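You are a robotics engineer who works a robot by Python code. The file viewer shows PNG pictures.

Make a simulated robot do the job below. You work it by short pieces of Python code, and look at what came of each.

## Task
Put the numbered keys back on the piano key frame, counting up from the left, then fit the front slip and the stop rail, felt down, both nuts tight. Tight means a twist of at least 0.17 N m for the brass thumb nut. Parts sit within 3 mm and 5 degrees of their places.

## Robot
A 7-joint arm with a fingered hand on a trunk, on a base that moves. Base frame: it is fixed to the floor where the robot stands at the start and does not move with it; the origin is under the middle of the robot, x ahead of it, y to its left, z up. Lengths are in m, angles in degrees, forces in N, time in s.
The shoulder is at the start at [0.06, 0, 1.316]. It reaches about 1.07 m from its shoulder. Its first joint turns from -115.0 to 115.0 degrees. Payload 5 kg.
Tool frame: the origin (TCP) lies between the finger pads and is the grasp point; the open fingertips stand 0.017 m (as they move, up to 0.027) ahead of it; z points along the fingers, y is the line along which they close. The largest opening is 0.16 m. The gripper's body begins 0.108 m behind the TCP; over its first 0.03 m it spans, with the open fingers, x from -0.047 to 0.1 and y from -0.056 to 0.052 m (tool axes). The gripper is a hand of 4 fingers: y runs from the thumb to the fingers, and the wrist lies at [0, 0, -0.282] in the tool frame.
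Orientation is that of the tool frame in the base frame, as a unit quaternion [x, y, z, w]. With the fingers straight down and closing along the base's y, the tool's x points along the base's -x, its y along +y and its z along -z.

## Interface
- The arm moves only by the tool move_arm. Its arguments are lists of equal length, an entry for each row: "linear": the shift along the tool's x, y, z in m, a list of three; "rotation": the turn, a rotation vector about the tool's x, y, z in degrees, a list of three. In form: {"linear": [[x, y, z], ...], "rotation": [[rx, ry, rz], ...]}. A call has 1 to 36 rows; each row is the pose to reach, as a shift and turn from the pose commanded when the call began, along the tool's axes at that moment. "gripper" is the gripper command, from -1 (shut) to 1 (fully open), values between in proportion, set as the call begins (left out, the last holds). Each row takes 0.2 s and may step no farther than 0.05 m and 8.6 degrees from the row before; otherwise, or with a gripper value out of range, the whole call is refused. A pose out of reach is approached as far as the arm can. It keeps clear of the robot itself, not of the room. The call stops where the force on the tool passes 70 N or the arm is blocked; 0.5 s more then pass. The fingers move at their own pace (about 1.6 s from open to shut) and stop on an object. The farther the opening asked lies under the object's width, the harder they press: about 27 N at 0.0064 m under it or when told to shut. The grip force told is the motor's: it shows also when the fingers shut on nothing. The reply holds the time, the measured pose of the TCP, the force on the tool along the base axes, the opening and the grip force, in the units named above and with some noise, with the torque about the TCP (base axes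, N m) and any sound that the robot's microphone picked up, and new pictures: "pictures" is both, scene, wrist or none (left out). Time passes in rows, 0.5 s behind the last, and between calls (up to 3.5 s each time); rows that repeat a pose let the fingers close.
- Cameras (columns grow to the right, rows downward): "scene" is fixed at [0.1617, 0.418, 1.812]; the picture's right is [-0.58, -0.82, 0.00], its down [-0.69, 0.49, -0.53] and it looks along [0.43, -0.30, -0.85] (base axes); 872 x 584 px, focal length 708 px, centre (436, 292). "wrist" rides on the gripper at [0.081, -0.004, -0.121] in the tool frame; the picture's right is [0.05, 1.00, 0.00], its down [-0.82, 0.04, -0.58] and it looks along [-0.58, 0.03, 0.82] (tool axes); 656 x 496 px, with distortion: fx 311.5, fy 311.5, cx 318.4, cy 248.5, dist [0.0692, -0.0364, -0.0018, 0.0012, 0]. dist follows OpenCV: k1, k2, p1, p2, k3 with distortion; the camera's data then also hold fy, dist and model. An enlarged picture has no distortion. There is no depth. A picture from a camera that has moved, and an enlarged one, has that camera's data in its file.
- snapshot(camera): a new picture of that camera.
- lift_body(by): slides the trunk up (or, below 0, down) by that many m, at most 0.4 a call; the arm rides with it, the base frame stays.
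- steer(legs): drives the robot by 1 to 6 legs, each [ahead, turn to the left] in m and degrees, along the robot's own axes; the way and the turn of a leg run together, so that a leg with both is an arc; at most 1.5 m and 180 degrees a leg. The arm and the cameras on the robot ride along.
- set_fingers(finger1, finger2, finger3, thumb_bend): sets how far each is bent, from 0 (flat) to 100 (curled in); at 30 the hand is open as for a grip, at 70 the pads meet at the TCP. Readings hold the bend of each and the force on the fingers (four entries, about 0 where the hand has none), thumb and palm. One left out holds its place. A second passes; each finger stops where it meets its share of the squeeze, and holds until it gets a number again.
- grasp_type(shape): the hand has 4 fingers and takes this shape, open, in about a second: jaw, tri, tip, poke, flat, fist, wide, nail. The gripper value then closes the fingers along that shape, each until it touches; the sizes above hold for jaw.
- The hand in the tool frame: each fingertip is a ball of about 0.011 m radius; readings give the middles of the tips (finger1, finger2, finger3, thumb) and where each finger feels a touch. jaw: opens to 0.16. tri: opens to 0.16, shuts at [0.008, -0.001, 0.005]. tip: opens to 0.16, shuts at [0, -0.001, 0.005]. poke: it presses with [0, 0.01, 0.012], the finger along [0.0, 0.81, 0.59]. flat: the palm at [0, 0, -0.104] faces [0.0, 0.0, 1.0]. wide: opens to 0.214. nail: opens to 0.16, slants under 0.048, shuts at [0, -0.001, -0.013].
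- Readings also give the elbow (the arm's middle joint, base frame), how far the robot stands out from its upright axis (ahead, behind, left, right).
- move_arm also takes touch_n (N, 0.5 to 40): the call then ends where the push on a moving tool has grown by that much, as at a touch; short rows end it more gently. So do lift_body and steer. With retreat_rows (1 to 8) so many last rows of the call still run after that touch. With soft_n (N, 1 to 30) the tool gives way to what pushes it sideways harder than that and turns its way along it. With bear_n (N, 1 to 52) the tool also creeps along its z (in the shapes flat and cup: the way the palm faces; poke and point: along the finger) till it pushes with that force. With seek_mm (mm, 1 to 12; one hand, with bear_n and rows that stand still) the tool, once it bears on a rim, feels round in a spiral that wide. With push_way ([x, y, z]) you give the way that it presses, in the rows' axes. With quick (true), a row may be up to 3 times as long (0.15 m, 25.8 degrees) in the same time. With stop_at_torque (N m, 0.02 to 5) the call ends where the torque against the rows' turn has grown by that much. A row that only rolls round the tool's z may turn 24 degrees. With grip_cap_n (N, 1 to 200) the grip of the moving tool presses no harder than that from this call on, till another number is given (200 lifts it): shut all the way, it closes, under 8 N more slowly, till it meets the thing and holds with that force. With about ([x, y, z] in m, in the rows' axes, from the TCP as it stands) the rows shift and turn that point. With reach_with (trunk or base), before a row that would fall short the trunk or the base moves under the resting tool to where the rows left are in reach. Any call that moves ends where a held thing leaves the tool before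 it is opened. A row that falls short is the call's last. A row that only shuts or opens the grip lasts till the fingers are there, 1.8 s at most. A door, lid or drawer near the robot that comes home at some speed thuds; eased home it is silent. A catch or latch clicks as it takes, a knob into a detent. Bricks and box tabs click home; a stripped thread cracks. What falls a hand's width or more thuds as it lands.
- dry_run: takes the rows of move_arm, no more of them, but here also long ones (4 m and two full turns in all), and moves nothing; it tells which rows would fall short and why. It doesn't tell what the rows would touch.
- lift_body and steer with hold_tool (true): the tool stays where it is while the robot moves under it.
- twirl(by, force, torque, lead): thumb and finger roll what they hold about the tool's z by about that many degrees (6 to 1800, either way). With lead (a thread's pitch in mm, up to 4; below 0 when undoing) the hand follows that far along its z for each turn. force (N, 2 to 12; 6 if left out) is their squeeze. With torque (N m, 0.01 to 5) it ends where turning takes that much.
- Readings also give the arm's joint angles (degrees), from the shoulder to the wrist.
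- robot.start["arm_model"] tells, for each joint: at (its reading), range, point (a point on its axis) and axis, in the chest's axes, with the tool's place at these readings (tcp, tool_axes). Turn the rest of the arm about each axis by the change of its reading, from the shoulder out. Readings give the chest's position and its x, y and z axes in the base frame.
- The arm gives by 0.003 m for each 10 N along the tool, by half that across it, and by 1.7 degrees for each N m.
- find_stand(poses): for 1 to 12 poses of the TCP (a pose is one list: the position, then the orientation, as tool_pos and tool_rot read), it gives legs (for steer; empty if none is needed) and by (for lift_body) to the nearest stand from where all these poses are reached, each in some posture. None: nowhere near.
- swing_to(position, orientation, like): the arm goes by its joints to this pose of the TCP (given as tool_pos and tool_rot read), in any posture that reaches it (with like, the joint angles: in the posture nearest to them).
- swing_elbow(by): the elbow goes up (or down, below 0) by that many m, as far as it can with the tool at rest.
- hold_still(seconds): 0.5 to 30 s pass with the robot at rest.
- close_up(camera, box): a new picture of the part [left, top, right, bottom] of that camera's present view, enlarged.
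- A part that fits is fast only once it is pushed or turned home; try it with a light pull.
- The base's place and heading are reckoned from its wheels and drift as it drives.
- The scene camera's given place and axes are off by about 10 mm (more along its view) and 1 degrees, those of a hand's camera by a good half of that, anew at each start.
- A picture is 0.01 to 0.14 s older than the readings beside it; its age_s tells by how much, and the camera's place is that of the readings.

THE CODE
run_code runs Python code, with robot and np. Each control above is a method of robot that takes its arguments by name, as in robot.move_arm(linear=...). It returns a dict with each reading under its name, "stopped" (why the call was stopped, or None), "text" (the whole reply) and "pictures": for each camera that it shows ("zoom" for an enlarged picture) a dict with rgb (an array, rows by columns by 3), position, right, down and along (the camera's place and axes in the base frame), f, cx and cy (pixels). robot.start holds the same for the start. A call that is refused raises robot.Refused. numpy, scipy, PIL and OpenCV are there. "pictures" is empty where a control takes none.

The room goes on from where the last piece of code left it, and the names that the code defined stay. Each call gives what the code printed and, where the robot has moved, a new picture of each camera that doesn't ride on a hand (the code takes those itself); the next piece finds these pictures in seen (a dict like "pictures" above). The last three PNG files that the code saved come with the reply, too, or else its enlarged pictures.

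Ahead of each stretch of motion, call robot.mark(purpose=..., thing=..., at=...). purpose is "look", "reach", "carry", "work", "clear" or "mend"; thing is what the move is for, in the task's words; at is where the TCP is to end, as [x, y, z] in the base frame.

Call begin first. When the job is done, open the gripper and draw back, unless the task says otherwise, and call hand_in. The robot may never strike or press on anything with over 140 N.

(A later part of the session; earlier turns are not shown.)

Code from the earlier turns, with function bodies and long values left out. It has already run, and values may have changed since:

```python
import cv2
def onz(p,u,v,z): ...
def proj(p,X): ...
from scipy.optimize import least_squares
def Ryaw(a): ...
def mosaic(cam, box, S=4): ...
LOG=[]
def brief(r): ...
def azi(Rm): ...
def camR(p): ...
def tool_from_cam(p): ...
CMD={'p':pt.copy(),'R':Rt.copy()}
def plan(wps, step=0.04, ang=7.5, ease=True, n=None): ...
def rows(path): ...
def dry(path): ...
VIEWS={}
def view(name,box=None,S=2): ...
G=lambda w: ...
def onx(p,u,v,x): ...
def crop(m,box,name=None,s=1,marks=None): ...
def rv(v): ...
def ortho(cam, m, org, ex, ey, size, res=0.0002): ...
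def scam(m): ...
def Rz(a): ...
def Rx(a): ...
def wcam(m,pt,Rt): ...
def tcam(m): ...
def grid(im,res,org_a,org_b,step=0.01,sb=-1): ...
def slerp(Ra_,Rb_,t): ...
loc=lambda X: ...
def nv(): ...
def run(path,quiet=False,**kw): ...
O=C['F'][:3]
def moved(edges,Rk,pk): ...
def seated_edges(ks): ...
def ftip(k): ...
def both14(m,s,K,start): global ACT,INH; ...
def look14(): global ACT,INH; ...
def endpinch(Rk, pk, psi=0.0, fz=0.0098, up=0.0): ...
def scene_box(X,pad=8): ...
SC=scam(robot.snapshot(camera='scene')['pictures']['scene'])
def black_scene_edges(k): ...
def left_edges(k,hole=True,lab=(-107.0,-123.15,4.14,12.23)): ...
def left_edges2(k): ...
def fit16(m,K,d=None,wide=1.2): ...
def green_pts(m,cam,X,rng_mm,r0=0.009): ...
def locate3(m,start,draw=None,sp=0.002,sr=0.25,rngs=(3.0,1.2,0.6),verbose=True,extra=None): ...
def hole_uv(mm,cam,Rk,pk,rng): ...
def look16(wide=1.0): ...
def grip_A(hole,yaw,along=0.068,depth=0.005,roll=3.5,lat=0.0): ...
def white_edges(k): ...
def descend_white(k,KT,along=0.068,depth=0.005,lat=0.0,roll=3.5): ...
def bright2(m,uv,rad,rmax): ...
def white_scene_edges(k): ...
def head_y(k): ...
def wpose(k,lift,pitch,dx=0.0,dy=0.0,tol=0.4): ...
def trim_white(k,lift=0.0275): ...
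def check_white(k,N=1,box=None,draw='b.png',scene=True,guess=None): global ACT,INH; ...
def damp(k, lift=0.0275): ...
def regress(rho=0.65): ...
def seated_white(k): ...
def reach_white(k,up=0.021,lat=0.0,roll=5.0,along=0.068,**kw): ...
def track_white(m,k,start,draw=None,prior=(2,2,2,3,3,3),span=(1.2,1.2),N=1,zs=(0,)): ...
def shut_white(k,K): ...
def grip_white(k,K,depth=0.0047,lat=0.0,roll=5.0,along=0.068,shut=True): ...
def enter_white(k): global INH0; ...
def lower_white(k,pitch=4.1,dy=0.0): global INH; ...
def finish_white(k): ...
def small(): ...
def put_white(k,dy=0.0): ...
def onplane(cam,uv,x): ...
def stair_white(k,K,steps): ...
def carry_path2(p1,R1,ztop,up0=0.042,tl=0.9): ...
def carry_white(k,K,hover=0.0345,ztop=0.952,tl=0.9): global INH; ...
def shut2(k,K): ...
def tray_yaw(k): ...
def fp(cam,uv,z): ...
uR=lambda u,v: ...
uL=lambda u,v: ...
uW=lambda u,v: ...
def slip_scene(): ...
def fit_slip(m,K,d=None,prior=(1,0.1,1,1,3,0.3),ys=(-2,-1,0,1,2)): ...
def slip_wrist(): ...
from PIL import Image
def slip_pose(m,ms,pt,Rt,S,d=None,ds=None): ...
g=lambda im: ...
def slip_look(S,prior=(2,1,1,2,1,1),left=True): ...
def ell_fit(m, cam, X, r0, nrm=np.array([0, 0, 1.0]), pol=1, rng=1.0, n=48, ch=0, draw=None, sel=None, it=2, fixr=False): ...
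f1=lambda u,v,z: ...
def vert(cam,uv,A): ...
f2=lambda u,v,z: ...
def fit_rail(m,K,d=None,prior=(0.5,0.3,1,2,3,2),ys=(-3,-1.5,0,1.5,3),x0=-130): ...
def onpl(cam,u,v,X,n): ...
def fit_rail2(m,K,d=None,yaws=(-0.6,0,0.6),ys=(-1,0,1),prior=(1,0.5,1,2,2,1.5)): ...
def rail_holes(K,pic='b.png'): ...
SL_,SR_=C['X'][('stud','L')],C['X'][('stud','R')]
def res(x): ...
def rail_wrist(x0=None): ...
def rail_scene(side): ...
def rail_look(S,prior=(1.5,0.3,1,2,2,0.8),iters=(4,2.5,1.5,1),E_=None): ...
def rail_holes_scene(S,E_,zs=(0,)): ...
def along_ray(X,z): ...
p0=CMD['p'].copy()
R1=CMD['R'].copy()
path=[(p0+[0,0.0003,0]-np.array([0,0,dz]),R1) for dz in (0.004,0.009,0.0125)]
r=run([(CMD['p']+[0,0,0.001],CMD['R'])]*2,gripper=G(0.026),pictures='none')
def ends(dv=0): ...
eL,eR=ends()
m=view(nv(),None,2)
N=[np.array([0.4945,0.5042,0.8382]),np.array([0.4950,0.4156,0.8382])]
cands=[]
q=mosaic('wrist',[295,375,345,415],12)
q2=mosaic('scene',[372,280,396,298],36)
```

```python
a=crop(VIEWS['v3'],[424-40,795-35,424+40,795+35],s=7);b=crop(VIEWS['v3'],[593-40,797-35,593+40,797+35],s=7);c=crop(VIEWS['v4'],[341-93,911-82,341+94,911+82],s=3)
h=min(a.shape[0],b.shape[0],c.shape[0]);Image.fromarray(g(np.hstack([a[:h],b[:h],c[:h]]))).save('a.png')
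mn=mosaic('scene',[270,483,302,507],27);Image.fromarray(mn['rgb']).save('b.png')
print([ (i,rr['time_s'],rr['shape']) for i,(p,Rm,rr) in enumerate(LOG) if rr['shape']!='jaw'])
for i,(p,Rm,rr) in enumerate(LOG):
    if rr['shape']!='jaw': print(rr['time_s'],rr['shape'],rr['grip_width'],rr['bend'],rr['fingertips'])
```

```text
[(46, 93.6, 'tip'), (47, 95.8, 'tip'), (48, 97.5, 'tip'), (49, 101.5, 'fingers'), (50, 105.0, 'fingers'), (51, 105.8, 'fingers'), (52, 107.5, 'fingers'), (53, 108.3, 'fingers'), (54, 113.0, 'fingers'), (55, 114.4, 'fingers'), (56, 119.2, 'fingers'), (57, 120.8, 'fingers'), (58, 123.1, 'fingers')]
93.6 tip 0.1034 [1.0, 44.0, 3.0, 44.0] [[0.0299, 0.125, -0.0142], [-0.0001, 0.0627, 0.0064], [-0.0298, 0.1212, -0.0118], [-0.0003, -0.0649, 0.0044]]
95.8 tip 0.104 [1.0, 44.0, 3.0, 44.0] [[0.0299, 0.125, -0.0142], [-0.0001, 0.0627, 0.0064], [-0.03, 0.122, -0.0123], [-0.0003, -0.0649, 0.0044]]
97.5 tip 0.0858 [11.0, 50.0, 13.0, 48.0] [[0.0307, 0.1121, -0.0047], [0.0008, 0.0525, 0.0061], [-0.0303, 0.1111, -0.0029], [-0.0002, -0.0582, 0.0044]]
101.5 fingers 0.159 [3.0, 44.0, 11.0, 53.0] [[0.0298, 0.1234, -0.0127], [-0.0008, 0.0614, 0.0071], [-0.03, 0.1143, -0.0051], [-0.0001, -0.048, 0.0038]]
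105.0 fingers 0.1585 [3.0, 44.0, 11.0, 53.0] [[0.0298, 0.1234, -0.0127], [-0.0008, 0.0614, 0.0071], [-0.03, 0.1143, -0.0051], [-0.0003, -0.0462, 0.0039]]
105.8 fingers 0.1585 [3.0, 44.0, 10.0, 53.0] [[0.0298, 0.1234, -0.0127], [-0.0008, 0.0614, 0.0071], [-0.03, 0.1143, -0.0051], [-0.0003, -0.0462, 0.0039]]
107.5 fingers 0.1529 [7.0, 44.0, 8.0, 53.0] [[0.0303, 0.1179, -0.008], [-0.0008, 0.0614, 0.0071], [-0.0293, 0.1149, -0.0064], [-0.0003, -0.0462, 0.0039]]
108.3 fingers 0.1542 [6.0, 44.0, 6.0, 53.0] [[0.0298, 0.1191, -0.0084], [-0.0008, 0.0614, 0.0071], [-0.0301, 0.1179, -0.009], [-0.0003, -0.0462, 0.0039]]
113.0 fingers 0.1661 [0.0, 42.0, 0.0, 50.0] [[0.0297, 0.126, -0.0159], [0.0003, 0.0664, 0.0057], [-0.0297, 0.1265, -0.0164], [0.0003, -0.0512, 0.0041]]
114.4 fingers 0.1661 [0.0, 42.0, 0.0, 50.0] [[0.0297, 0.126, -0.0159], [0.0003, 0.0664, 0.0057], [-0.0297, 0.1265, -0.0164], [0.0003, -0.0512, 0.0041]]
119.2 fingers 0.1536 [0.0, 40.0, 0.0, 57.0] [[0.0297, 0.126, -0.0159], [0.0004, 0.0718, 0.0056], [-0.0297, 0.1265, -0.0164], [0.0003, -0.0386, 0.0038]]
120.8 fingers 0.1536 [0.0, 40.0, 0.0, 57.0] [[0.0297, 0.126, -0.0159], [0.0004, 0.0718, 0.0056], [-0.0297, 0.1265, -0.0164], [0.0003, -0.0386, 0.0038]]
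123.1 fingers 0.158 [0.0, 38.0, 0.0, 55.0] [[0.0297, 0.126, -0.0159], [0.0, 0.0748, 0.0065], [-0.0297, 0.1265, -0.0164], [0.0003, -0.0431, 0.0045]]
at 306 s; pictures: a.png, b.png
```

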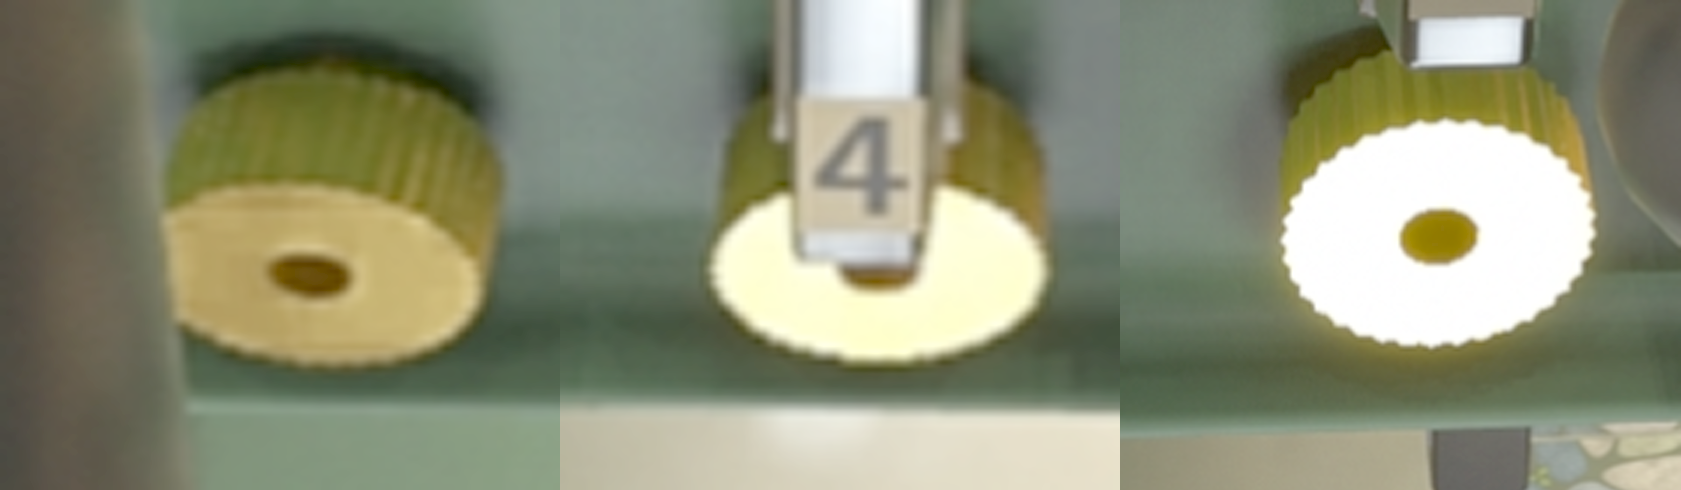

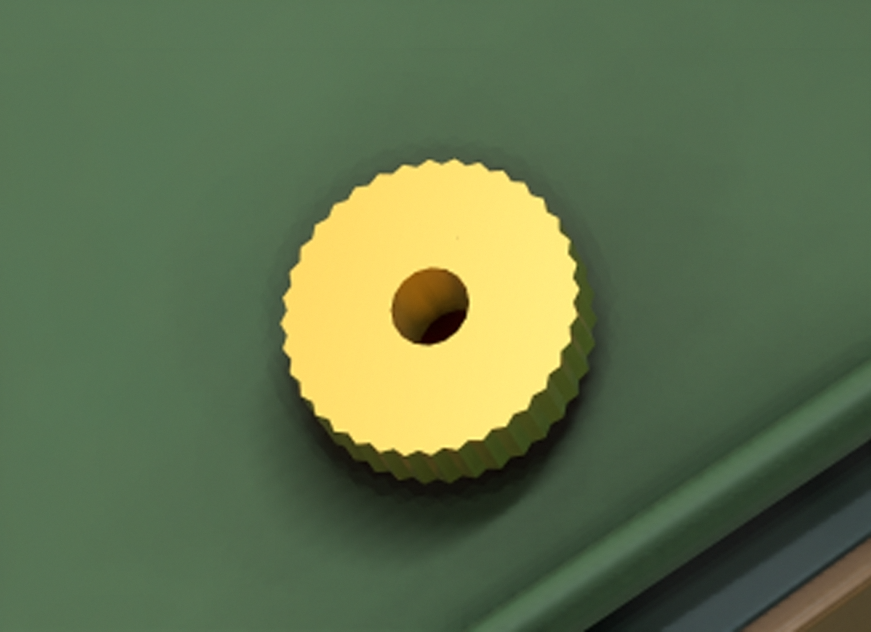

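```python
mn=mosaic('scene',[190,455,330,575],7);cn=scam(mn)
im=ortho(cn,mn,[0.455,0.55,0.834],[1,0,0],[0,-1,0],(0.08,0.16),res=0.0002)
Image.fromarray(grid(g(im),0.0002,0.455,0.55,step=0.01)).save('a.png')
for yy in (0.46,):
    i=int((0.55-yy)/0.0002);prof=im[i-40:i+40].astype(float).mean((0,2));print([(round(455+j*0.2,1),round(prof[j])) for j in range(30,120,3)])
j=int((0.525-0.455)/0.0002);prof=im[:,j-30:j+30].astype(float).mean((1,2));print([(round(550-i*0.2,1),round(prof[i])) for i in range(45,110,3)])
```

```text
[(461.0, 64), (461.6, 53), (462.2, 27), (462.8, 23), (463.4, 17), (464.0, 16), (464.6, 13), (465.2, 11), (465.8, 44), (466.4, 46), (467.0, 49), (467.6, 51), (468.2, 60), (468.8, 80), (469.4, 95), (470.0, 95), (470.6, 88), (471.2, 72), (471.8, 67), (472.4, 71), (473.0, 72), (473.6, 74), (474.2, 79), (474.8, 80), (475.4, 84), (476.0, 87), (476.6, 88), (477.2, 89), (477.8, 90), (478.4, 91)]
[(541.0, 58), (540.4, 57), (539.8, 54), (539.2, 51), (538.6, 42), (538.0, 32), (537.4, 26), (536.8, 66), (536.2, 83), (535.6, 94), (535.0, 91), (534.4, 75), (533.8, 64), (533.2, 60), (532.6, 63), (532.0, 65), (531.4, 70), (530.8, 74), (530.2, 78), (529.6, 81), (529.0, 82), (528.4, 82)]
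at 306 s; pictures: a.png
```

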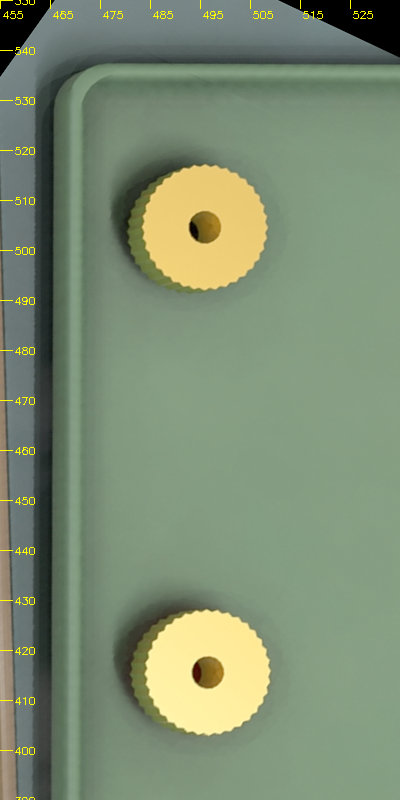

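```python
p0=CMD['p'].copy();R0=CMD['R'].copy();R1=Ryaw(180);pN=np.r_[N[1][:2],0.866]
pm=np.r_[(p0+(pN-p0)*0.08)[:2],0.945];Rm_=slerp(R0,R1,0.07)
robot.mark(purpose='clear',thing='stop rail',at=[float(v) for v in pm])
r=run(plan([(p0+[0,0,0.018],R0),(pm,Rm_)],step=0.03),pictures='none')
robot.mark(purpose='reach',thing='thumb nut',at=[float(N[1][0]),float(N[1][1]),0.835])
r=robot.grasp_type(shape='nail');brief(r)
```

```text
t 307.4 cmd [0.6503 0.042  0.945 ] 97.2 rows 4 pos [0.6493, 0.0429, 0.9452] F [0.0, 0.3, -0.6] T [0.01, 0.01, 0.01] w 0.0256 ff [0.1, 0.0, 0.0, 0.0, 0.0, 0.0] J7 12.6 {}
t 308.3 stop None pos [0.6484, 0.0431, 0.9443] rot [0.663, 0.747, 0.025, 0.026] F [-1.4, 0.3, -0.4] T [0.02, -0.02, 0.0] w 0.1596 gf 0.0
  J [-32.8, 46.2, 1.8, 119.9, -13.9, 11.6, 12.5] chest [0.1445, -0.0283, 1.3593] ff [0.0, 0.0, 0.1, 0.0, 0.0, 0.0] tips [[0.03, 0.122, -0.0113], [0.0006, 0.0884, 0.0074], [-0.0294, 0.1214, -0.012], [0.0, -0.0878, 0.006]] {}
at 308 s; pictures: scene
```

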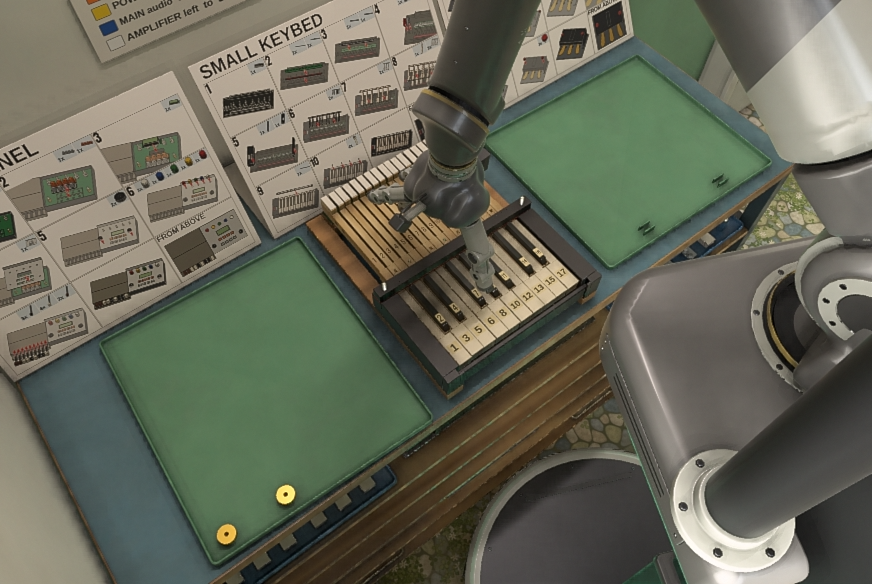

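```python
e=np.array([0.0003,0.0,-0.0003])
p1=np.r_[N[1][:2],0.862]-R1@np.array([0,-0.0005,0])-e
p0=CMD['p'].copy();R0=CMD['R'].copy();dd=p1-p0;dd[2]=0
w=[(np.r_[(p0+dd*0.45)[:2],0.945],slerp(R0,R1,0.48)),(np.r_[(p0+dd*0.80)[:2],0.918],slerp(R0,R1,0.86)),(p1+[0,0,0.014],R1),(p1,R1)]
path=plan(w,step=0.042);L,Q=rows(path);t=robot.dry_run(linear=L,rotation=Q)['text'];print(len(L),t);assert t.startswith('every row')
r=run(path,gripper=G(0.035),pictures='none');print(r['fingertips'],r['bend'],r['joint angles'])
m=view(nv(),None,2);Image.fromarray(g(m['rgb'])).save('a.png')
q=view(nv(),[200,150,450,320],5);Image.fromarray(g(q['rgb'])).save('b.png')
```

```text
14 every row is in reach
fingertips at the last pose, as now bent (base frame): [[0.465, 0.537, 0.874], [0.495, 0.504, 0.855], [0.525, 0.537, 0.874], [0.495, 0.327, 0.856]]
t 311.6 cmd [0.4947 0.4161 0.8623] 180.0 rows 14 pos [0.4935, 0.4143, 0.8608] F [0.2, 0.6, 0.2] T [0.05, 0.01, 0.01] w 0.0352 ff [0.0, 0.0, 0.0, 0.1, 0.0, 0.0] J7 -14.1 {}
[[0.03, 0.122, -0.0113], [0.0003, 0.0282, -0.0114], [-0.0302, 0.1229, -0.0132], [0.0002, -0.0312, -0.0139]] [3.0, 66.0, 2.0, 51.0] [-67.9, 65.6, 15.5, 93.6, -41.8, 29.8, -14.1]
v170 cam-derived tool [0.494  0.4132 0.8623] diff mm [-0.7089 -2.8874  0.0219] rot diff [-0.0729  0.0522 -0.0235] (1007, 1328, 3) 636.4
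v171 cam-derived tool [0.494  0.4132 0.8623] diff mm [-0.7089 -2.8874  0.0219] rot diff [-0.0729  0.0522 -0.0235] (861, 1254, 3) 1578.8
at 312 s; pictures: scene, a.png, b.png
```

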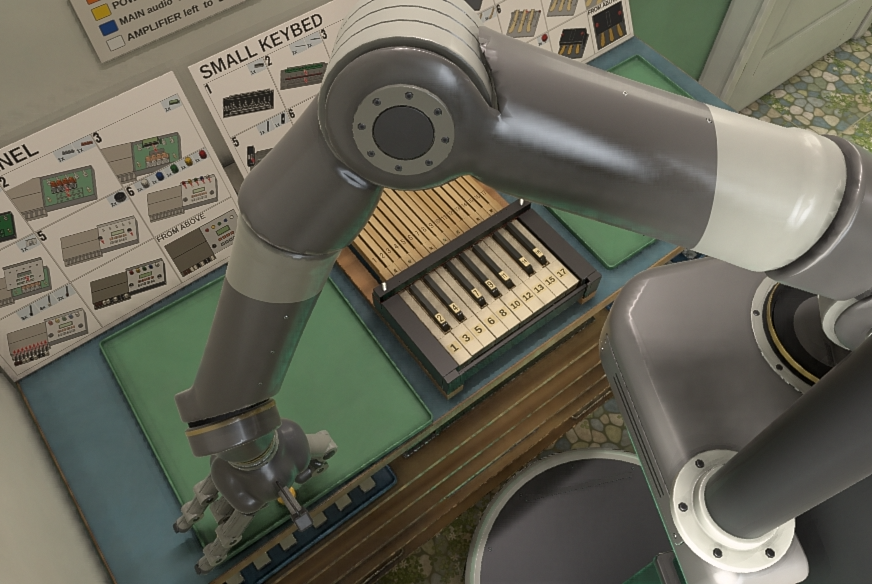

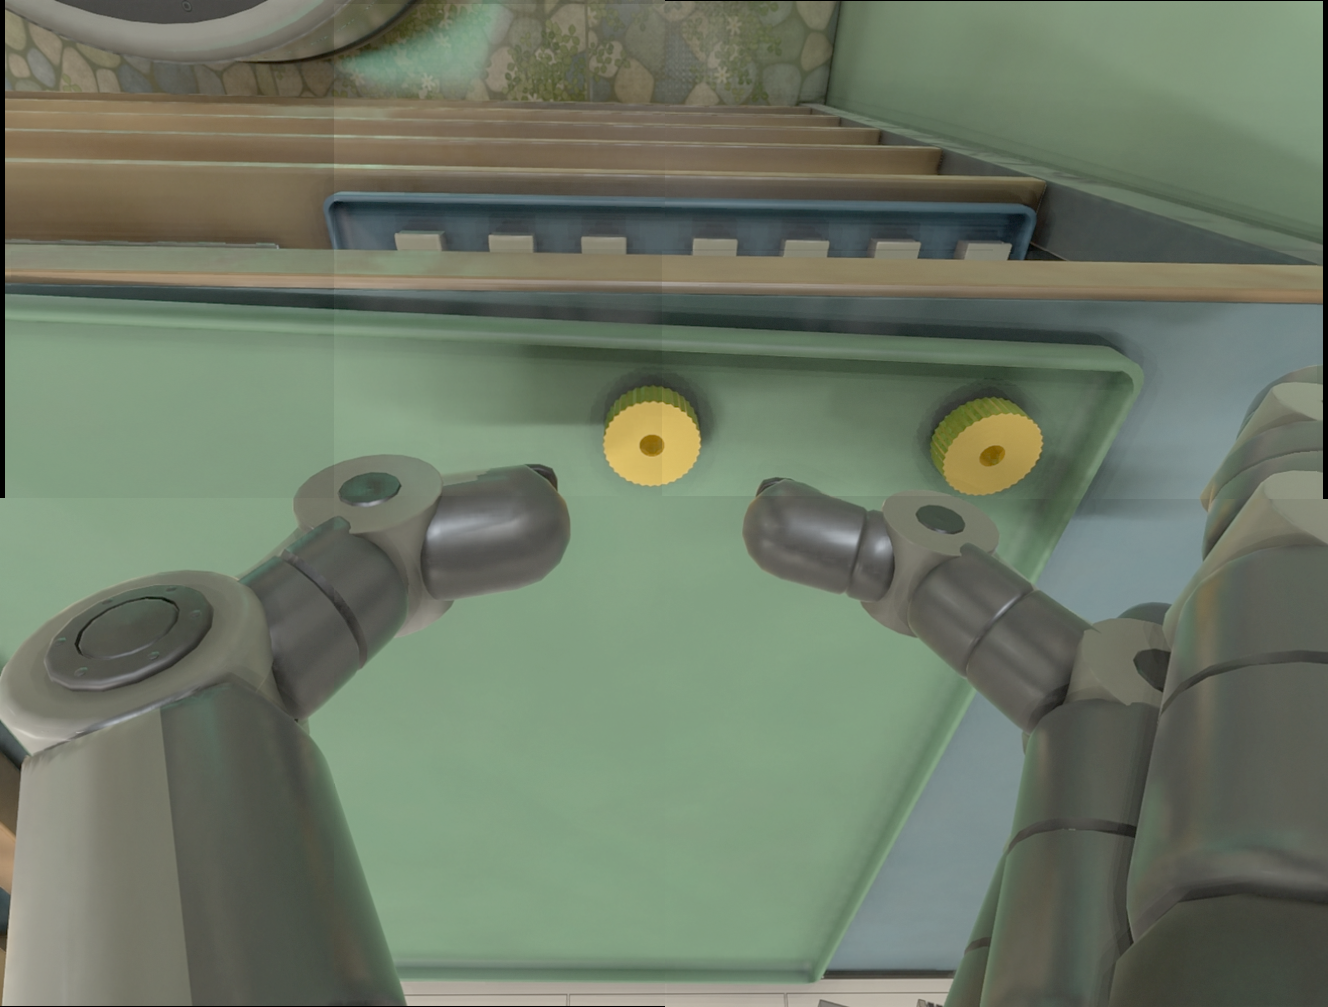

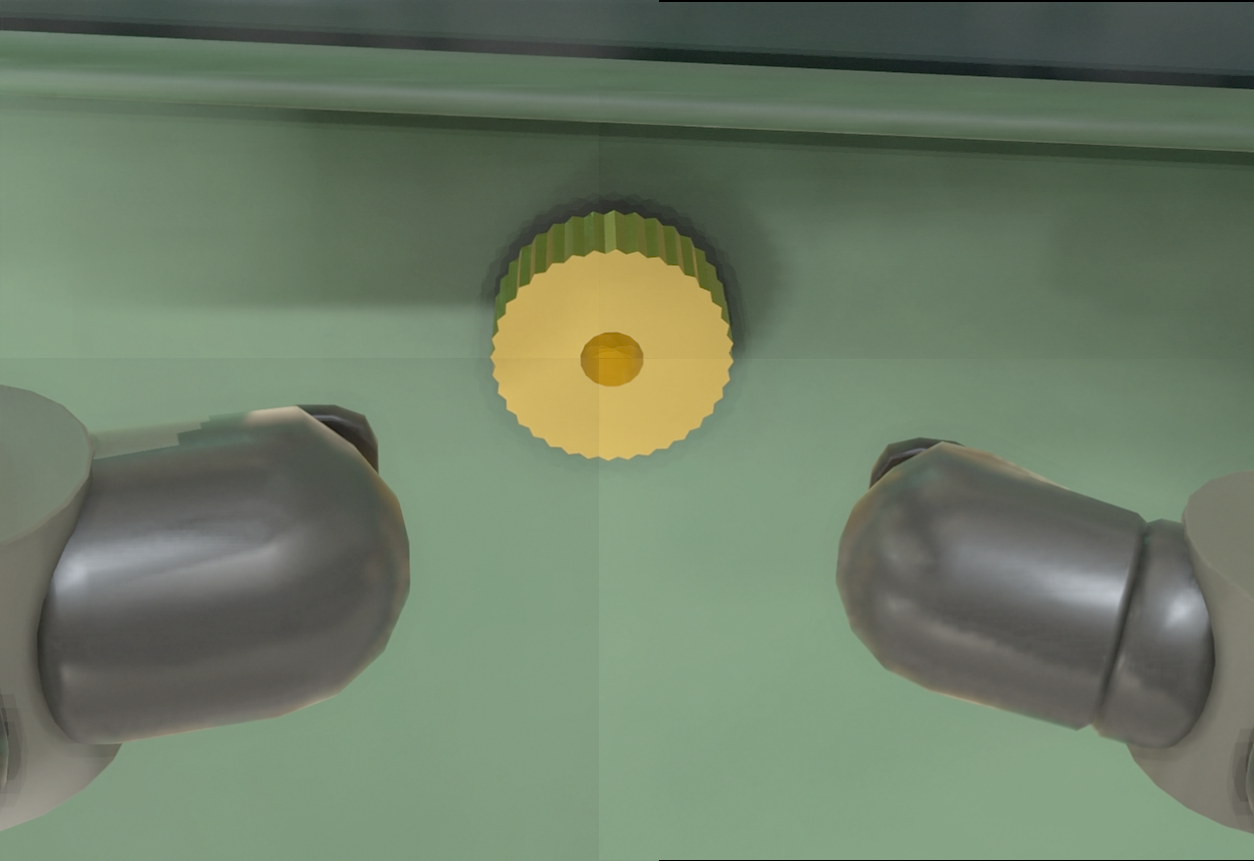

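```python
RN=0.01229
def fit_nut(q,X,nrm=np.array([0,0,1.]),sel=None,name='b.png',rng=3.0):
    tc=tcam(q);dd=q['rgb'].copy();cp_=tc['position']
    o=ell_fit(q,tc,X,RN,nrm=nrm,pol=-1,rng=rng,n=111,ch=0,it=1,sel=sel,fixr=True)
    o=ell_fit(q,tc,o[0],RN,nrm=nrm,pol=-1,rng=1.0,n=111,ch=0,it=2,sel=sel,draw=dd)
    h=ell_fit(q,tc,o[0],0.00323*o[1]/RN,nrm=nrm,pol=1,rng=0.8,ch=2,it=2,draw=dd)
    s=RN/o[1];c=cp_+s*(o[0]-cp_);ch=cp_+s*(h[0]-cp_)
    print('nut centre',(c*1e3).round(2),'hole',(ch*1e3).round(2),'r hole %.2f'%(h[1]*s*1e3),'res',round(o[2],2),o[3],round(h[2],2))
    if name: Image.fromarray(g(dd)).save(name)
    return (c+ch)/2
pact=(tool_from_cam(m['raw'])[0]+np.array(r['tool_pos']))/2
Xn=fit_nut(q,CMD['R'].T@(N[1]-pact));print(CMD['R'].T@(N[1]-pact)*1e3,'arm error',(N[1]-CMD['p']-CMD['R']@Xn)*1e3)
tc=tcam(q)
for nm,uv in (('thumb front',(410,565)),('finger front',(837,565)),('thumb nail',(378,445)),('finger nail',(870,475))):
    print(nm,onx(tc,*uv,0.0)*1e3)
tc=tcam(m)
for nm,uv in (('thumb joint',(370,489)),('finger joint',(940,519))): print(nm,onx(tc,*uv,0.012)*1e3)
# disc thickness from the near wall
tc=tcam(q);e0=Xn+[0.0125,0,0]
for h in (8,9,10,11): print(h,proj(tc,e0),proj(tc,e0+[0,0,h*1e-3]))
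```

```text
nut centre [-1.34 -1.44 22.81] hole [-1.34 -1.44 22.81] r hole 3.24 res 0.12 111 0.02
[-1.2545  1.8437 23.361 ] arm error [-1.0436  0.9378 -1.2924]
thumb front [  0.     -18.984  -14.5302]
finger front [  0.      16.925  -12.6933]
thumb nail [  0.     -23.4234   3.2942]
finger nail [ 0.     21.8715  1.0873]
thumb joint [ 12.     -55.407  -20.0121]
finger joint [ 12.      50.9909 -23.6516]
8 [618.3911 249.2508] [616.5864 214.3145]
9 [618.3911 249.2508] [616.371  210.1444]
10 [618.3911 249.2508] [616.1577 206.0158]
11 [618.3911 249.2508] [615.9466 201.9282]
at 312 s; pictures: b.png
```

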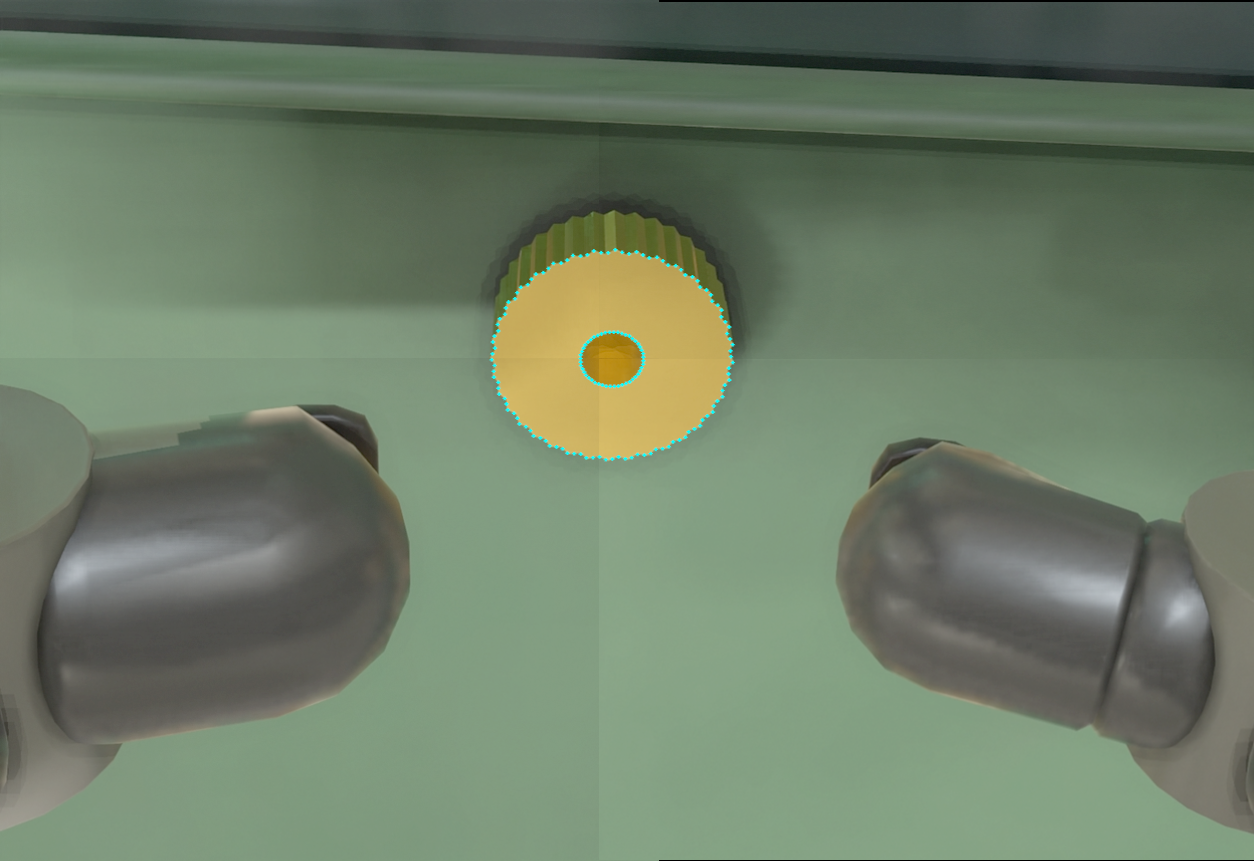

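```python
Nc=CMD['p']+CMD['R']@Xn   # nut's top centre in the commanded frame
def nut_pose(Nc,az,roll,H,ny,nx=0.0):
    # tool pose with the TCP H mm over the floor and the nut's centre ny mm toward the finger
    Rk=Rz(az-180);Rt=Rk@Rz(180)@Rx(-roll)@Ryaw(0)
    return Nc+Rk@np.array([nx,-ny,H-13.0])*1e-3+Rk@[0,-np.sin(np.radians(roll))*-0.012*-1*0,0],Rt
AZ=183.5
pa,Ra=nut_pose(Nc,AZ,3.6,2.0,1.2);print(pa,azi(Ra),Ra@[0,1,0],Ra.T@(Nc-pa)*1e3)
for pt_ in ([0,-0.0255,-0.0019],[0,0.023,0.0002],[0.03,0.122,-0.0018],[-0.03,0.122,-0.0018],[0,0.0169,-0.012]): print(((pa+Ra@pt_-Nc)*1e3+[0,0,13]).round(1))
ey=Rz(AZ-180)@[0,1,0]
path=[(pa+[0,0,0.022],slerp(CMD['R'],Ra,0.6)),(pa+[0,0,0.009],Ra),(pa+[0,0,0.002],Ra),(pa-ey*0.003,Ra),(pa-ey*0.009,Ra),(pa-ey*0.0135,Ra)]
dry(path)
r=run(path,pictures='none');print(r.get('touch'))
NB=[200,170,450,340]
q=view(nv(),NB,5);Xn=fit_nut(q,np.array([0,0.004,-0.011]),nrm=CMD['R'].T@[0,0,-1],sel=lambda dv:abs(dv[1])<0.75)
```

```text
[0.4961 0.4135 0.8285] -176.5 [-0.0609  0.9962  0.0628] [ -0.       1.8883 -10.9029]
[  1.6 -26.7   2.3]
[-1.3 21.7  3.2]
[-37.3 118.4  11.5]
[ 22.6 122.1  11.5]
[-0.9 14.9 15. ]
6 every row is in reach
fingertips at the last pose, as now bent (base frame): [[0.46, 0.518, 0.848], [0.495, 0.426, 0.842], [0.519, 0.523, 0.849], [0.499, 0.367, 0.841]]
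t 313.1 cmd [0.4969 0.4    0.8285] -176.5 rows 6 pos [0.4973, 0.3992, 0.8284] F [-0.4, -0.5, 0.1] T [0.0, -0.02, 0.0] w 0.0351 ff [0.0, 0.2, 0.0, 0.0, 0.1, 0.1] J7 -13.4 {}
None
v172 cam-derived tool [0.4968 0.399  0.8277] diff mm [-0.1219 -0.9791 -0.8208] rot diff [-0.1228 -0.1089 -0.0462] (861, 1254, 3) 1578.8
nut centre [ 0.27  6.94 -9.97] hole [ 0.25  6.99 -9.97] r hole 3.25 res 0.12 61 0.01
at 313 s; pictures: scene, b.png
```

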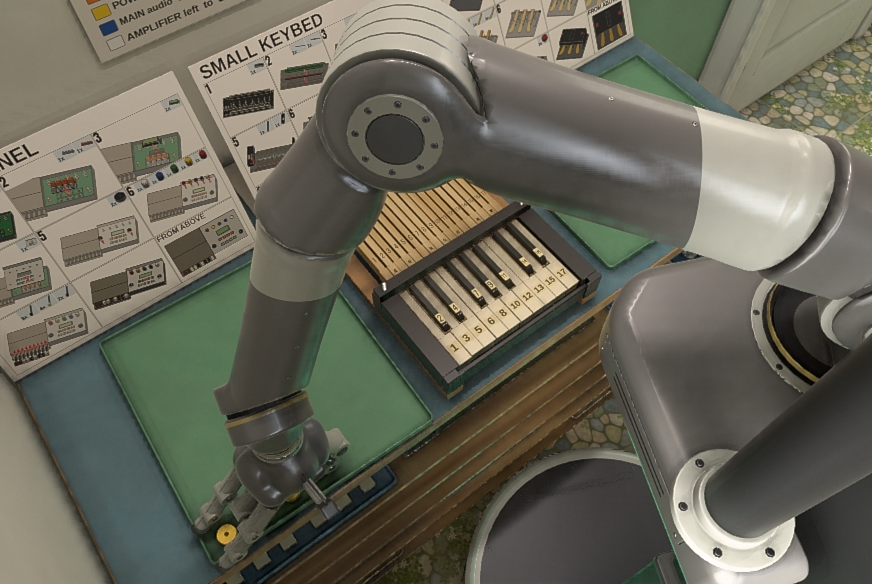

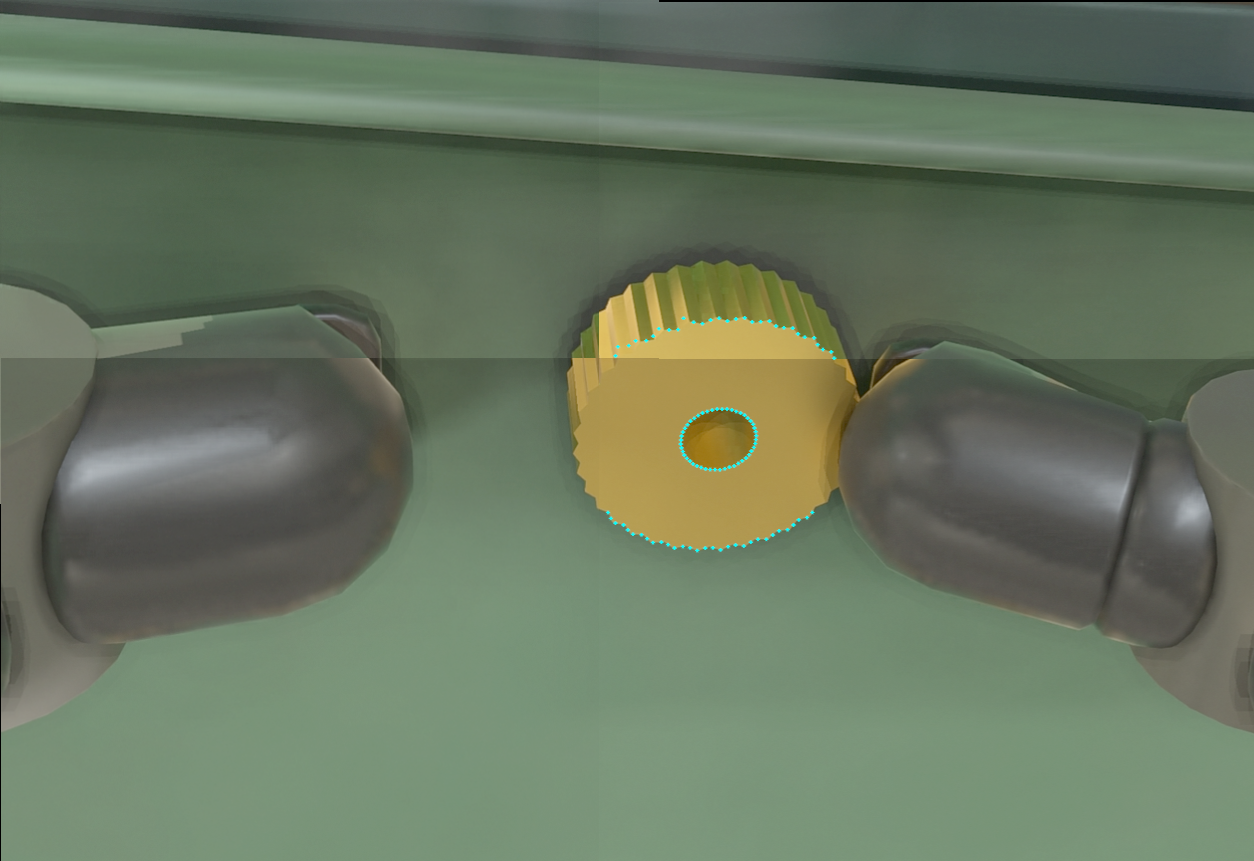

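```python
def circ_pts(m,cam,X,nrm,r0,rng,n,ch,pol,sel=None):
    img=m['rgb'].astype(np.float32);img=img[...,ch] if isinstance(ch,int) else img@np.array(ch,np.float32)
    img=cv2.GaussianBlur(img,(0,0),0.9)
    e1=np.cross([0,1,0],nrm);e1/=np.linalg.norm(e1);e2=np.cross(nrm,e1);P=[]
    for a in np.linspace(0,2*np.pi,n,endpoint=False):
        dv=e1*np.cos(a)+e2*np.sin(a)
        if sel is not None and not sel(dv): continue
        rs=r0+np.linspace(-rng,rng,41)*1e-3;U=np.array([proj(cam,X+dv*q_) for q_ in rs]).astype(np.float32)
        if U.min()<1 or U[:,0].max()>img.shape[1]-2 or U[:,1].max()>img.shape[0]-2: continue
        v=cv2.remap(img,U[None,:,0],U[None,:,1],cv2.INTER_LINEAR)[0];gr=np.gradient(v);gr=gr*pol if pol else np.abs(gr);i=gr.argmax()
        if 0<i<40: P.append(U[i])
    return np.array(P).reshape(-1,2)
def one(box):
    # a single enlarged wrist picture (no seams)
    S=min(656/(box[2]-box[0]),496/(box[3]-box[1]));return mosaic('wrist',[box[0],box[1],box[0]+int(656/S),box[1]+int(496/S)],S)
def fit_nut5(q,X,tilt=(0,0),cam=None,top=lambda dv:abs(dv[1])<0.75,wall=lambda dv:dv[0]>0.55,rngs=(2.0,1.0,0.7),name='b.png',sdt=10):
    # X: top centre in the tool frame; tilt: turn of the axis about tool x, y in degrees
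    tc=cam or tcam(q);x=np.r_[X,np.radians(tilt)];x0=x.copy();ax=lambda x:rv([x[3],x[4],0])@[0,0,1.]
    for rng in rngs:
        n_=ax(x);sets=[(0,RN,circ_pts(q,tc,x[:3],n_,RN,rng,150,0,0,top),0.2),(0,0.00324,circ_pts(q,tc,x[:3],n_,0.00324,min(rng,1.5),48,2,1),0.06),(0.009,RN,circ_pts(q,tc,x[:3]+n_*0.009,n_,RN,rng,150,(0.5,0.5,-1),-1,wall),0.2)]
        def res(x):
            n_=ax(x);e=[(x[3:]-x0[3:])/np.radians(sdt)]
            for h,r0,P,s in sets:
                if not len(P): continue
                D=np.c_[(P[:,0]-tc['cx'])/tc['f'],(P[:,1]-tc['cy'])/tc['f'],np.ones(len(P))]@camR(tc).T;c=x[:3]+n_*h
                Q=tc['position']+D*(((c-tc['position'])@n_)/(D@n_))[:,None];e.append((np.linalg.norm(Q-c,axis=1)-r0)*1e3/s)
            return np.concatenate(e)
        sol=least_squares(res,x,x_scale=[1e-3]*3+[0.02]*2,loss='cauchy',f_scale=1.2);x=sol.x
    sd=np.sqrt(np.diag(np.linalg.inv(sol.jac.T@sol.jac)));dd=g(q['rgb']);n_=ax(x)
    for h,r0,P,s in sets:
        for p in P: cv2.circle(dd,tuple((p*16).astype(int)),20,(0,255,255),-1,cv2.LINE_AA,4)
        e1=np.cross([0,1,0],n_);e1/=np.linalg.norm(e1);e2=np.cross(n_,e1)
        U=np.array([proj(tc,x[:3]+n_*h+r0*(e1*np.cos(a)+e2*np.sin(a))) for a in np.linspace(0,6.3,60)]);cv2.polylines(dd,[(U*16).astype(np.int32)],False,(255,0,255),1,cv2.LINE_AA,4)
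    if name: Image.fromarray(dd).save(name)
    print('nut top',(x[:3]*1e3).round(2),'tilt',np.degrees(x[3:]).round(1),'axis',n_.round(3),'sd',(sd[:3]*1e3).round(2),np.degrees(sd[3:]).round(1),'inl',round(float((np.abs(sol.fun)<2).mean()),2),len(sol.fun))
    return x[:3],np.degrees(x[3:]),n_
q=one([280,205,405,300])
for t0 in (0,15): Xn,tl,nn=fit_nut5(q,np.array([0.0003,0.007,-0.010]),(t0,0),top=lambda dv:dv[1]<0.75)
print('world axis',CMD['R']@nn)
```

```text
nut top [  0.38   6.96 -10.18] tilt [3.4 0.1] axis [ 0.002 -0.059  0.998] sd [0.14 0.03 0.2 ] [0.3 0.2] inl 1.0 213
nut top [  0.37   6.97 -10.17] tilt [3.4 0. ] axis [ 0.001 -0.059  0.998] sd [0.14 0.03 0.2 ] [0.3 0.2] inl 1.0 213
world axis [-0.0011  0.0042 -1.    ]
at 313 s; pictures: b.png
```

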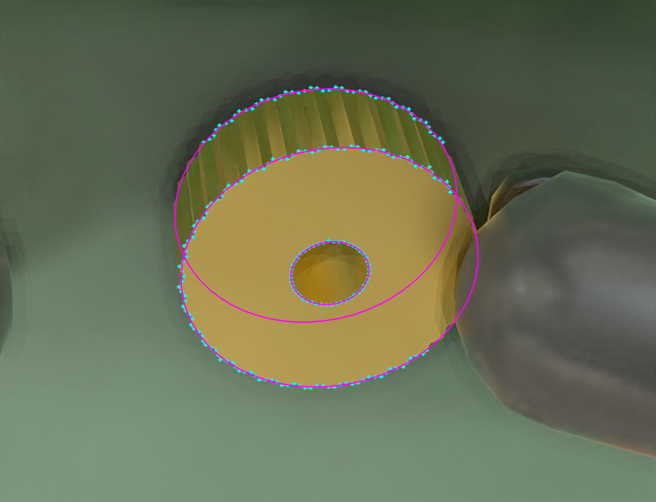

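```python
Nc=CMD['p']+CMD['R']@Xn
pb_,Rb_=nut_pose(Nc,AZ,2.3,-1.9,4.0);print((pb_-CMD['p'])*1e3)
p0=CMD['p'].copy();dv=pb_-p0
path=[(p0+dv*[0.8,0.8,0.35],slerp(CMD['R'],Rb_,0.7)),(p0+dv*[1,1,0.7],Rb_),(pb_,Rb_)]
r=run(path,touch_n=3,pictures='none');print(r.get('touch'),r['fingertips'])
q=one([262,205,387,300]);Xn,tl,nn=fit_nut5(q,CMD['R'].T@(Nc-CMD['p'])+[0,0,0.0005],(2.3,0),top=lambda dv:dv[1]<0.75)
```

```text
[-0.5083  2.2899 -4.3171]
t 314.1 cmd [0.4964 0.4023 0.8242] -176.5 rows 3 pos [0.4973, 0.4009, 0.8242] F [0.4, -0.4, 1.4] T [0.0, 0.0, -0.03] w 0.0351 ff [0.0, 0.0, 0.3, 0.0, 0.6, 0.0] J7 -13.9 {}
[None, None, None, [0.0, -0.0307, -0.0006]] [[0.03, 0.122, -0.0113], [0.0002, 0.0279, -0.0109], [-0.0302, 0.1229, -0.0132], [0.0002, -0.0312, -0.0139]]
nut top [  0.54   4.24 -14.37] tilt [2.3 0. ] axis [ 0.001 -0.04   0.999] sd [0.14 0.03 0.19] [0.3 0.2] inl 1.0 213
at 314 s; pictures: scene, b.png
```

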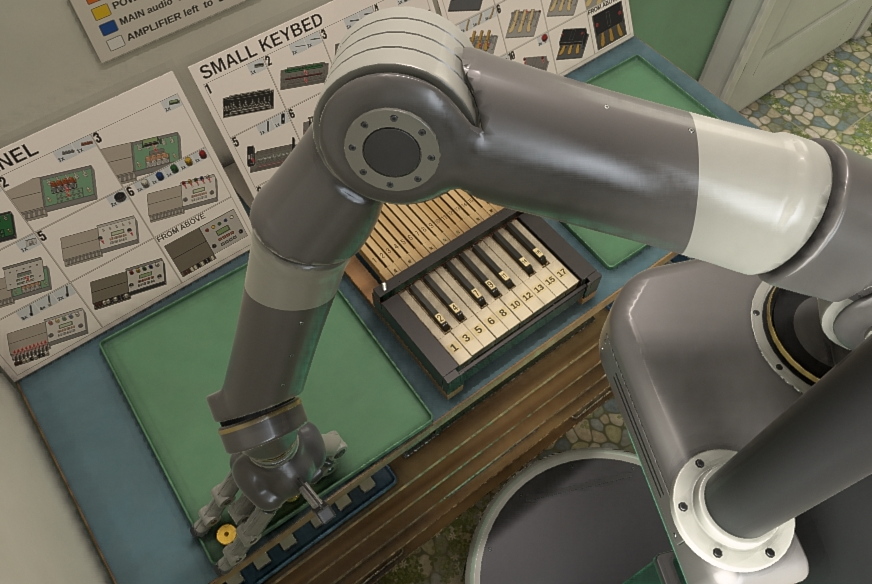

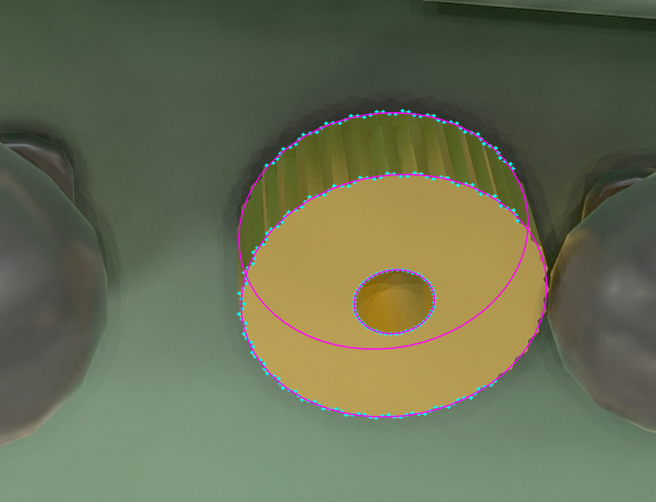

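```python
r=run([(CMD['p']+[-0.0003,0.0005,-0.0005],CMD['R'])]*2,gripper=-1,grip_cap_n=6,pictures='none');print(r.get('touch'),r['fingertips'],r['gripper_force'])
NBX=[256,205,381,300]
q=one(NBX);Xn,tl,nn=fit_nut5(q,np.array([0.0003,-0.0015,-0.0145]),(2.3,0),rngs=(3,2,1,0.7))
```

```text
t 315.6 cmd [0.4961 0.4028 0.8237] -176.5 rows 2 pos [0.4962, 0.4045, 0.8241] F [0.1, 1.4, 2.0] T [0.22, -0.05, 0.05] w 0.0176 ff [0.2, 4.7, 2.1, 0.0, 4.7, 0.0] J7 -13.6 {}
[None, [-0.0001, 0.0084, -0.0122], [-0.0293, 0.1114, 0.005], [-0.0005, -0.012, -0.0146]] [[0.0303, 0.1127, -0.0039], [0.0001, 0.0166, -0.0116], [-0.0298, 0.1118, -0.0043], [0.0008, -0.0244, -0.0141]] 5.8
nut top [  0.29  -2.74 -15.87] tilt [1.3 0.3] axis [ 0.005 -0.023  1.   ] sd [0.16 0.02 0.2 ] [0.4 0.2] inl 0.99 179
at 316 s; pictures: scene, b.png
```

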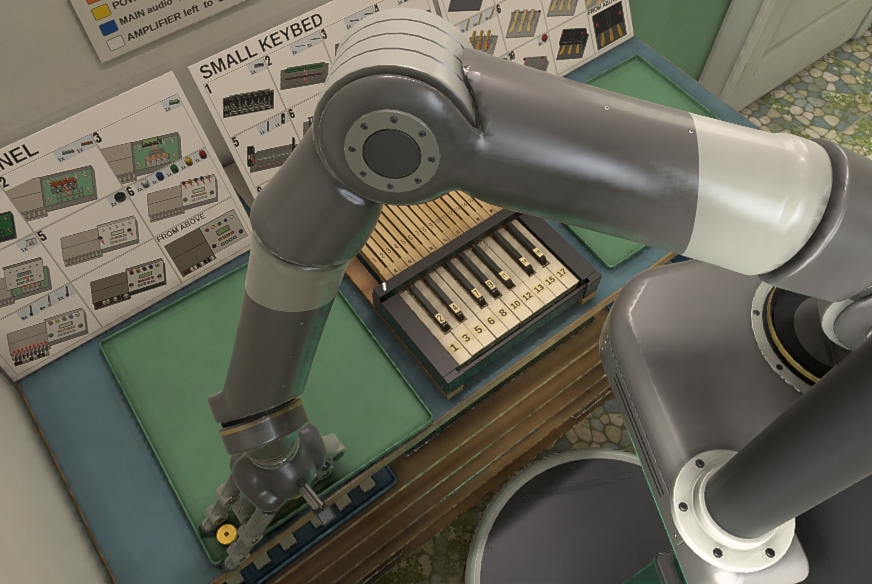

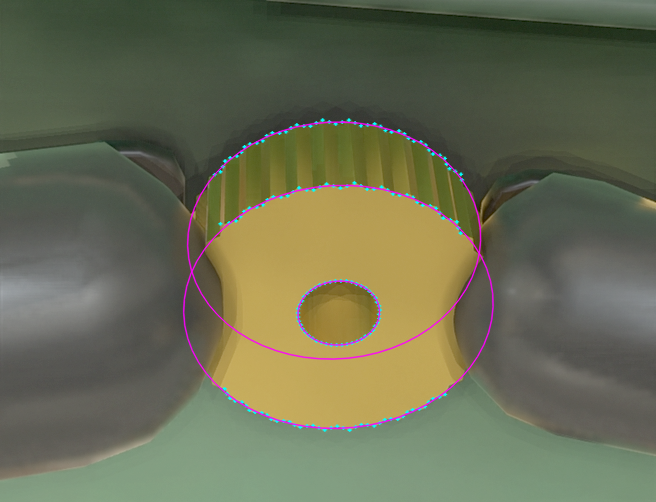

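```python
robot.mark(purpose='carry',thing='thumb nut',at=[float(SR_[0]),float(SR_[1]),0.905])
p0=CMD['p'].copy();R0=CMD['R'].copy()
r=run([(p0+[0,0,dz],R0) for dz in (0.004,0.012,0.020)],pictures='none');print(r.get('touch'),r['fingertips'],r['gripper_force'])
q=one(NBX);Xn,tl,nn=fit_nut5(q,Xn,tl,rngs=(2,1,0.7))
```

```text
t 316.6 cmd [0.4961 0.4028 0.8437] -176.5 rows 3 pos [0.4978, 0.4006, 0.8418] F [-0.1, -0.7, -0.7] T [0.0, 0.05, 0.01] w 0.0168 ff [0.0, 4.8, 0.1, 0.0, 4.9, 0.0] J7 -14.3 {}
[None, [-0.0008, 0.0089, -0.0118], None, [0.0001, -0.0128, -0.0139]] [[0.0299, 0.0958, 0.004], [0.0001, 0.0166, -0.0116], [-0.0295, 0.1046, 0.0004], [0.0008, -0.0244, -0.0141]] 6.5
nut top [  0.3   -2.42 -15.43] tilt [2.2 0.4] axis [ 0.006 -0.038  0.999] sd [0.15 0.02 0.2 ] [0.4 0.2] inl 1.0 177
at 317 s; pictures: scene, b.png
```

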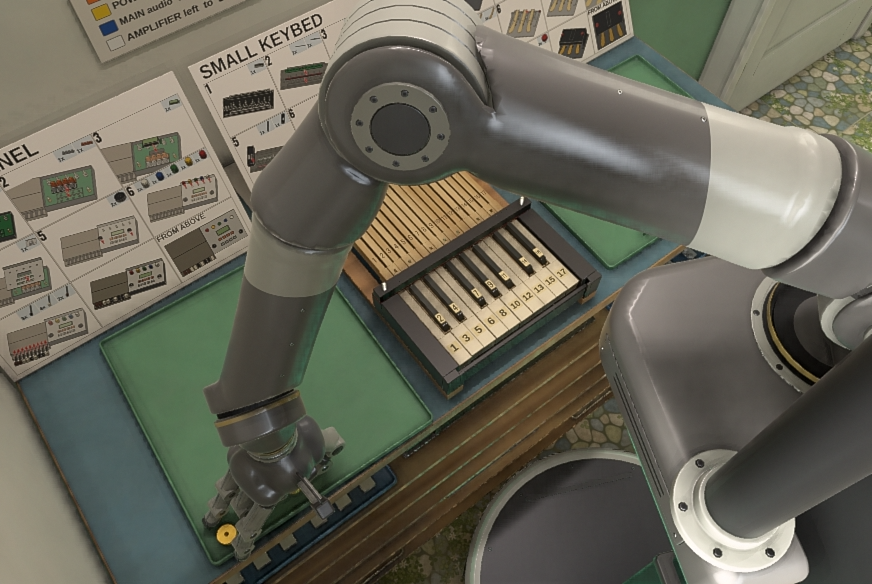

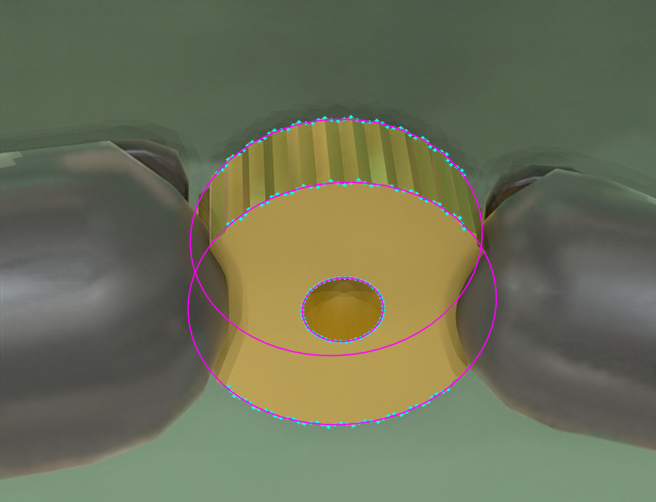

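```python
print(r['bend'],LOG[-2][2]['bend'],LOG[-3][2]['bend'])
r=robot.hold_still(seconds=1.0);brief(r);print(r['bend'])
m=view(nv(),None,2);Image.fromarray(g(m['rgb'])).save('a.png')
q=one(NBX);Xn,tl,nn=fit_nut5(q,Xn,tl,rngs=(2,1,0.7),name=None)
```

```text
[26.0, 72.0, 17.0, 55.0] [12.0, 72.0, 11.0, 55.0] [3.0, 66.0, 2.0, 51.0]
t 317.6 stop None pos [0.4977, 0.4011, 0.8417] rot [-0.031, 0.999, 0.02, 0.0] F [0.3, -0.3, -0.2] T [0.01, 0.03, 0.0] w 0.0168 gf 5.7
  J [-66.5, 66.7, 14.6, 96.1, -43.0, 23.1, -14.4] chest [0.1445, -0.0281, 1.3591] ff [0.0, 4.9, 0.0, 0.0, 4.9, 0.0] tips [[0.0289, 0.0952, 0.0043], [0.0001, 0.0166, -0.0116], [-0.0295, 0.1046, 0.0004], [0.0008, -0.0244, -0.0141]] {'mean force': [-0.09, -0.17, -0.42], 'touch': [None, [0.0003, 0.0087, -0.0124], None, [-0.0001, -0.0122, -0.0138]]}
[26.0, 72.0, 17.0, 55.0]
v173 cam-derived tool [0.4956 0.4002 0.843 ] diff mm [-0.4969 -2.584  -0.647 ] rot diff [-0.029  -0.1427  0.0409] (1007, 1328, 3) 636.4
nut top [  0.31  -2.42 -15.45] tilt [2.3 0.3] axis [ 0.006 -0.04   0.999] sd [0.15 0.02 0.2 ] [0.4 0.2] inl 0.99 178
at 318 s; pictures: scene, a.png
```

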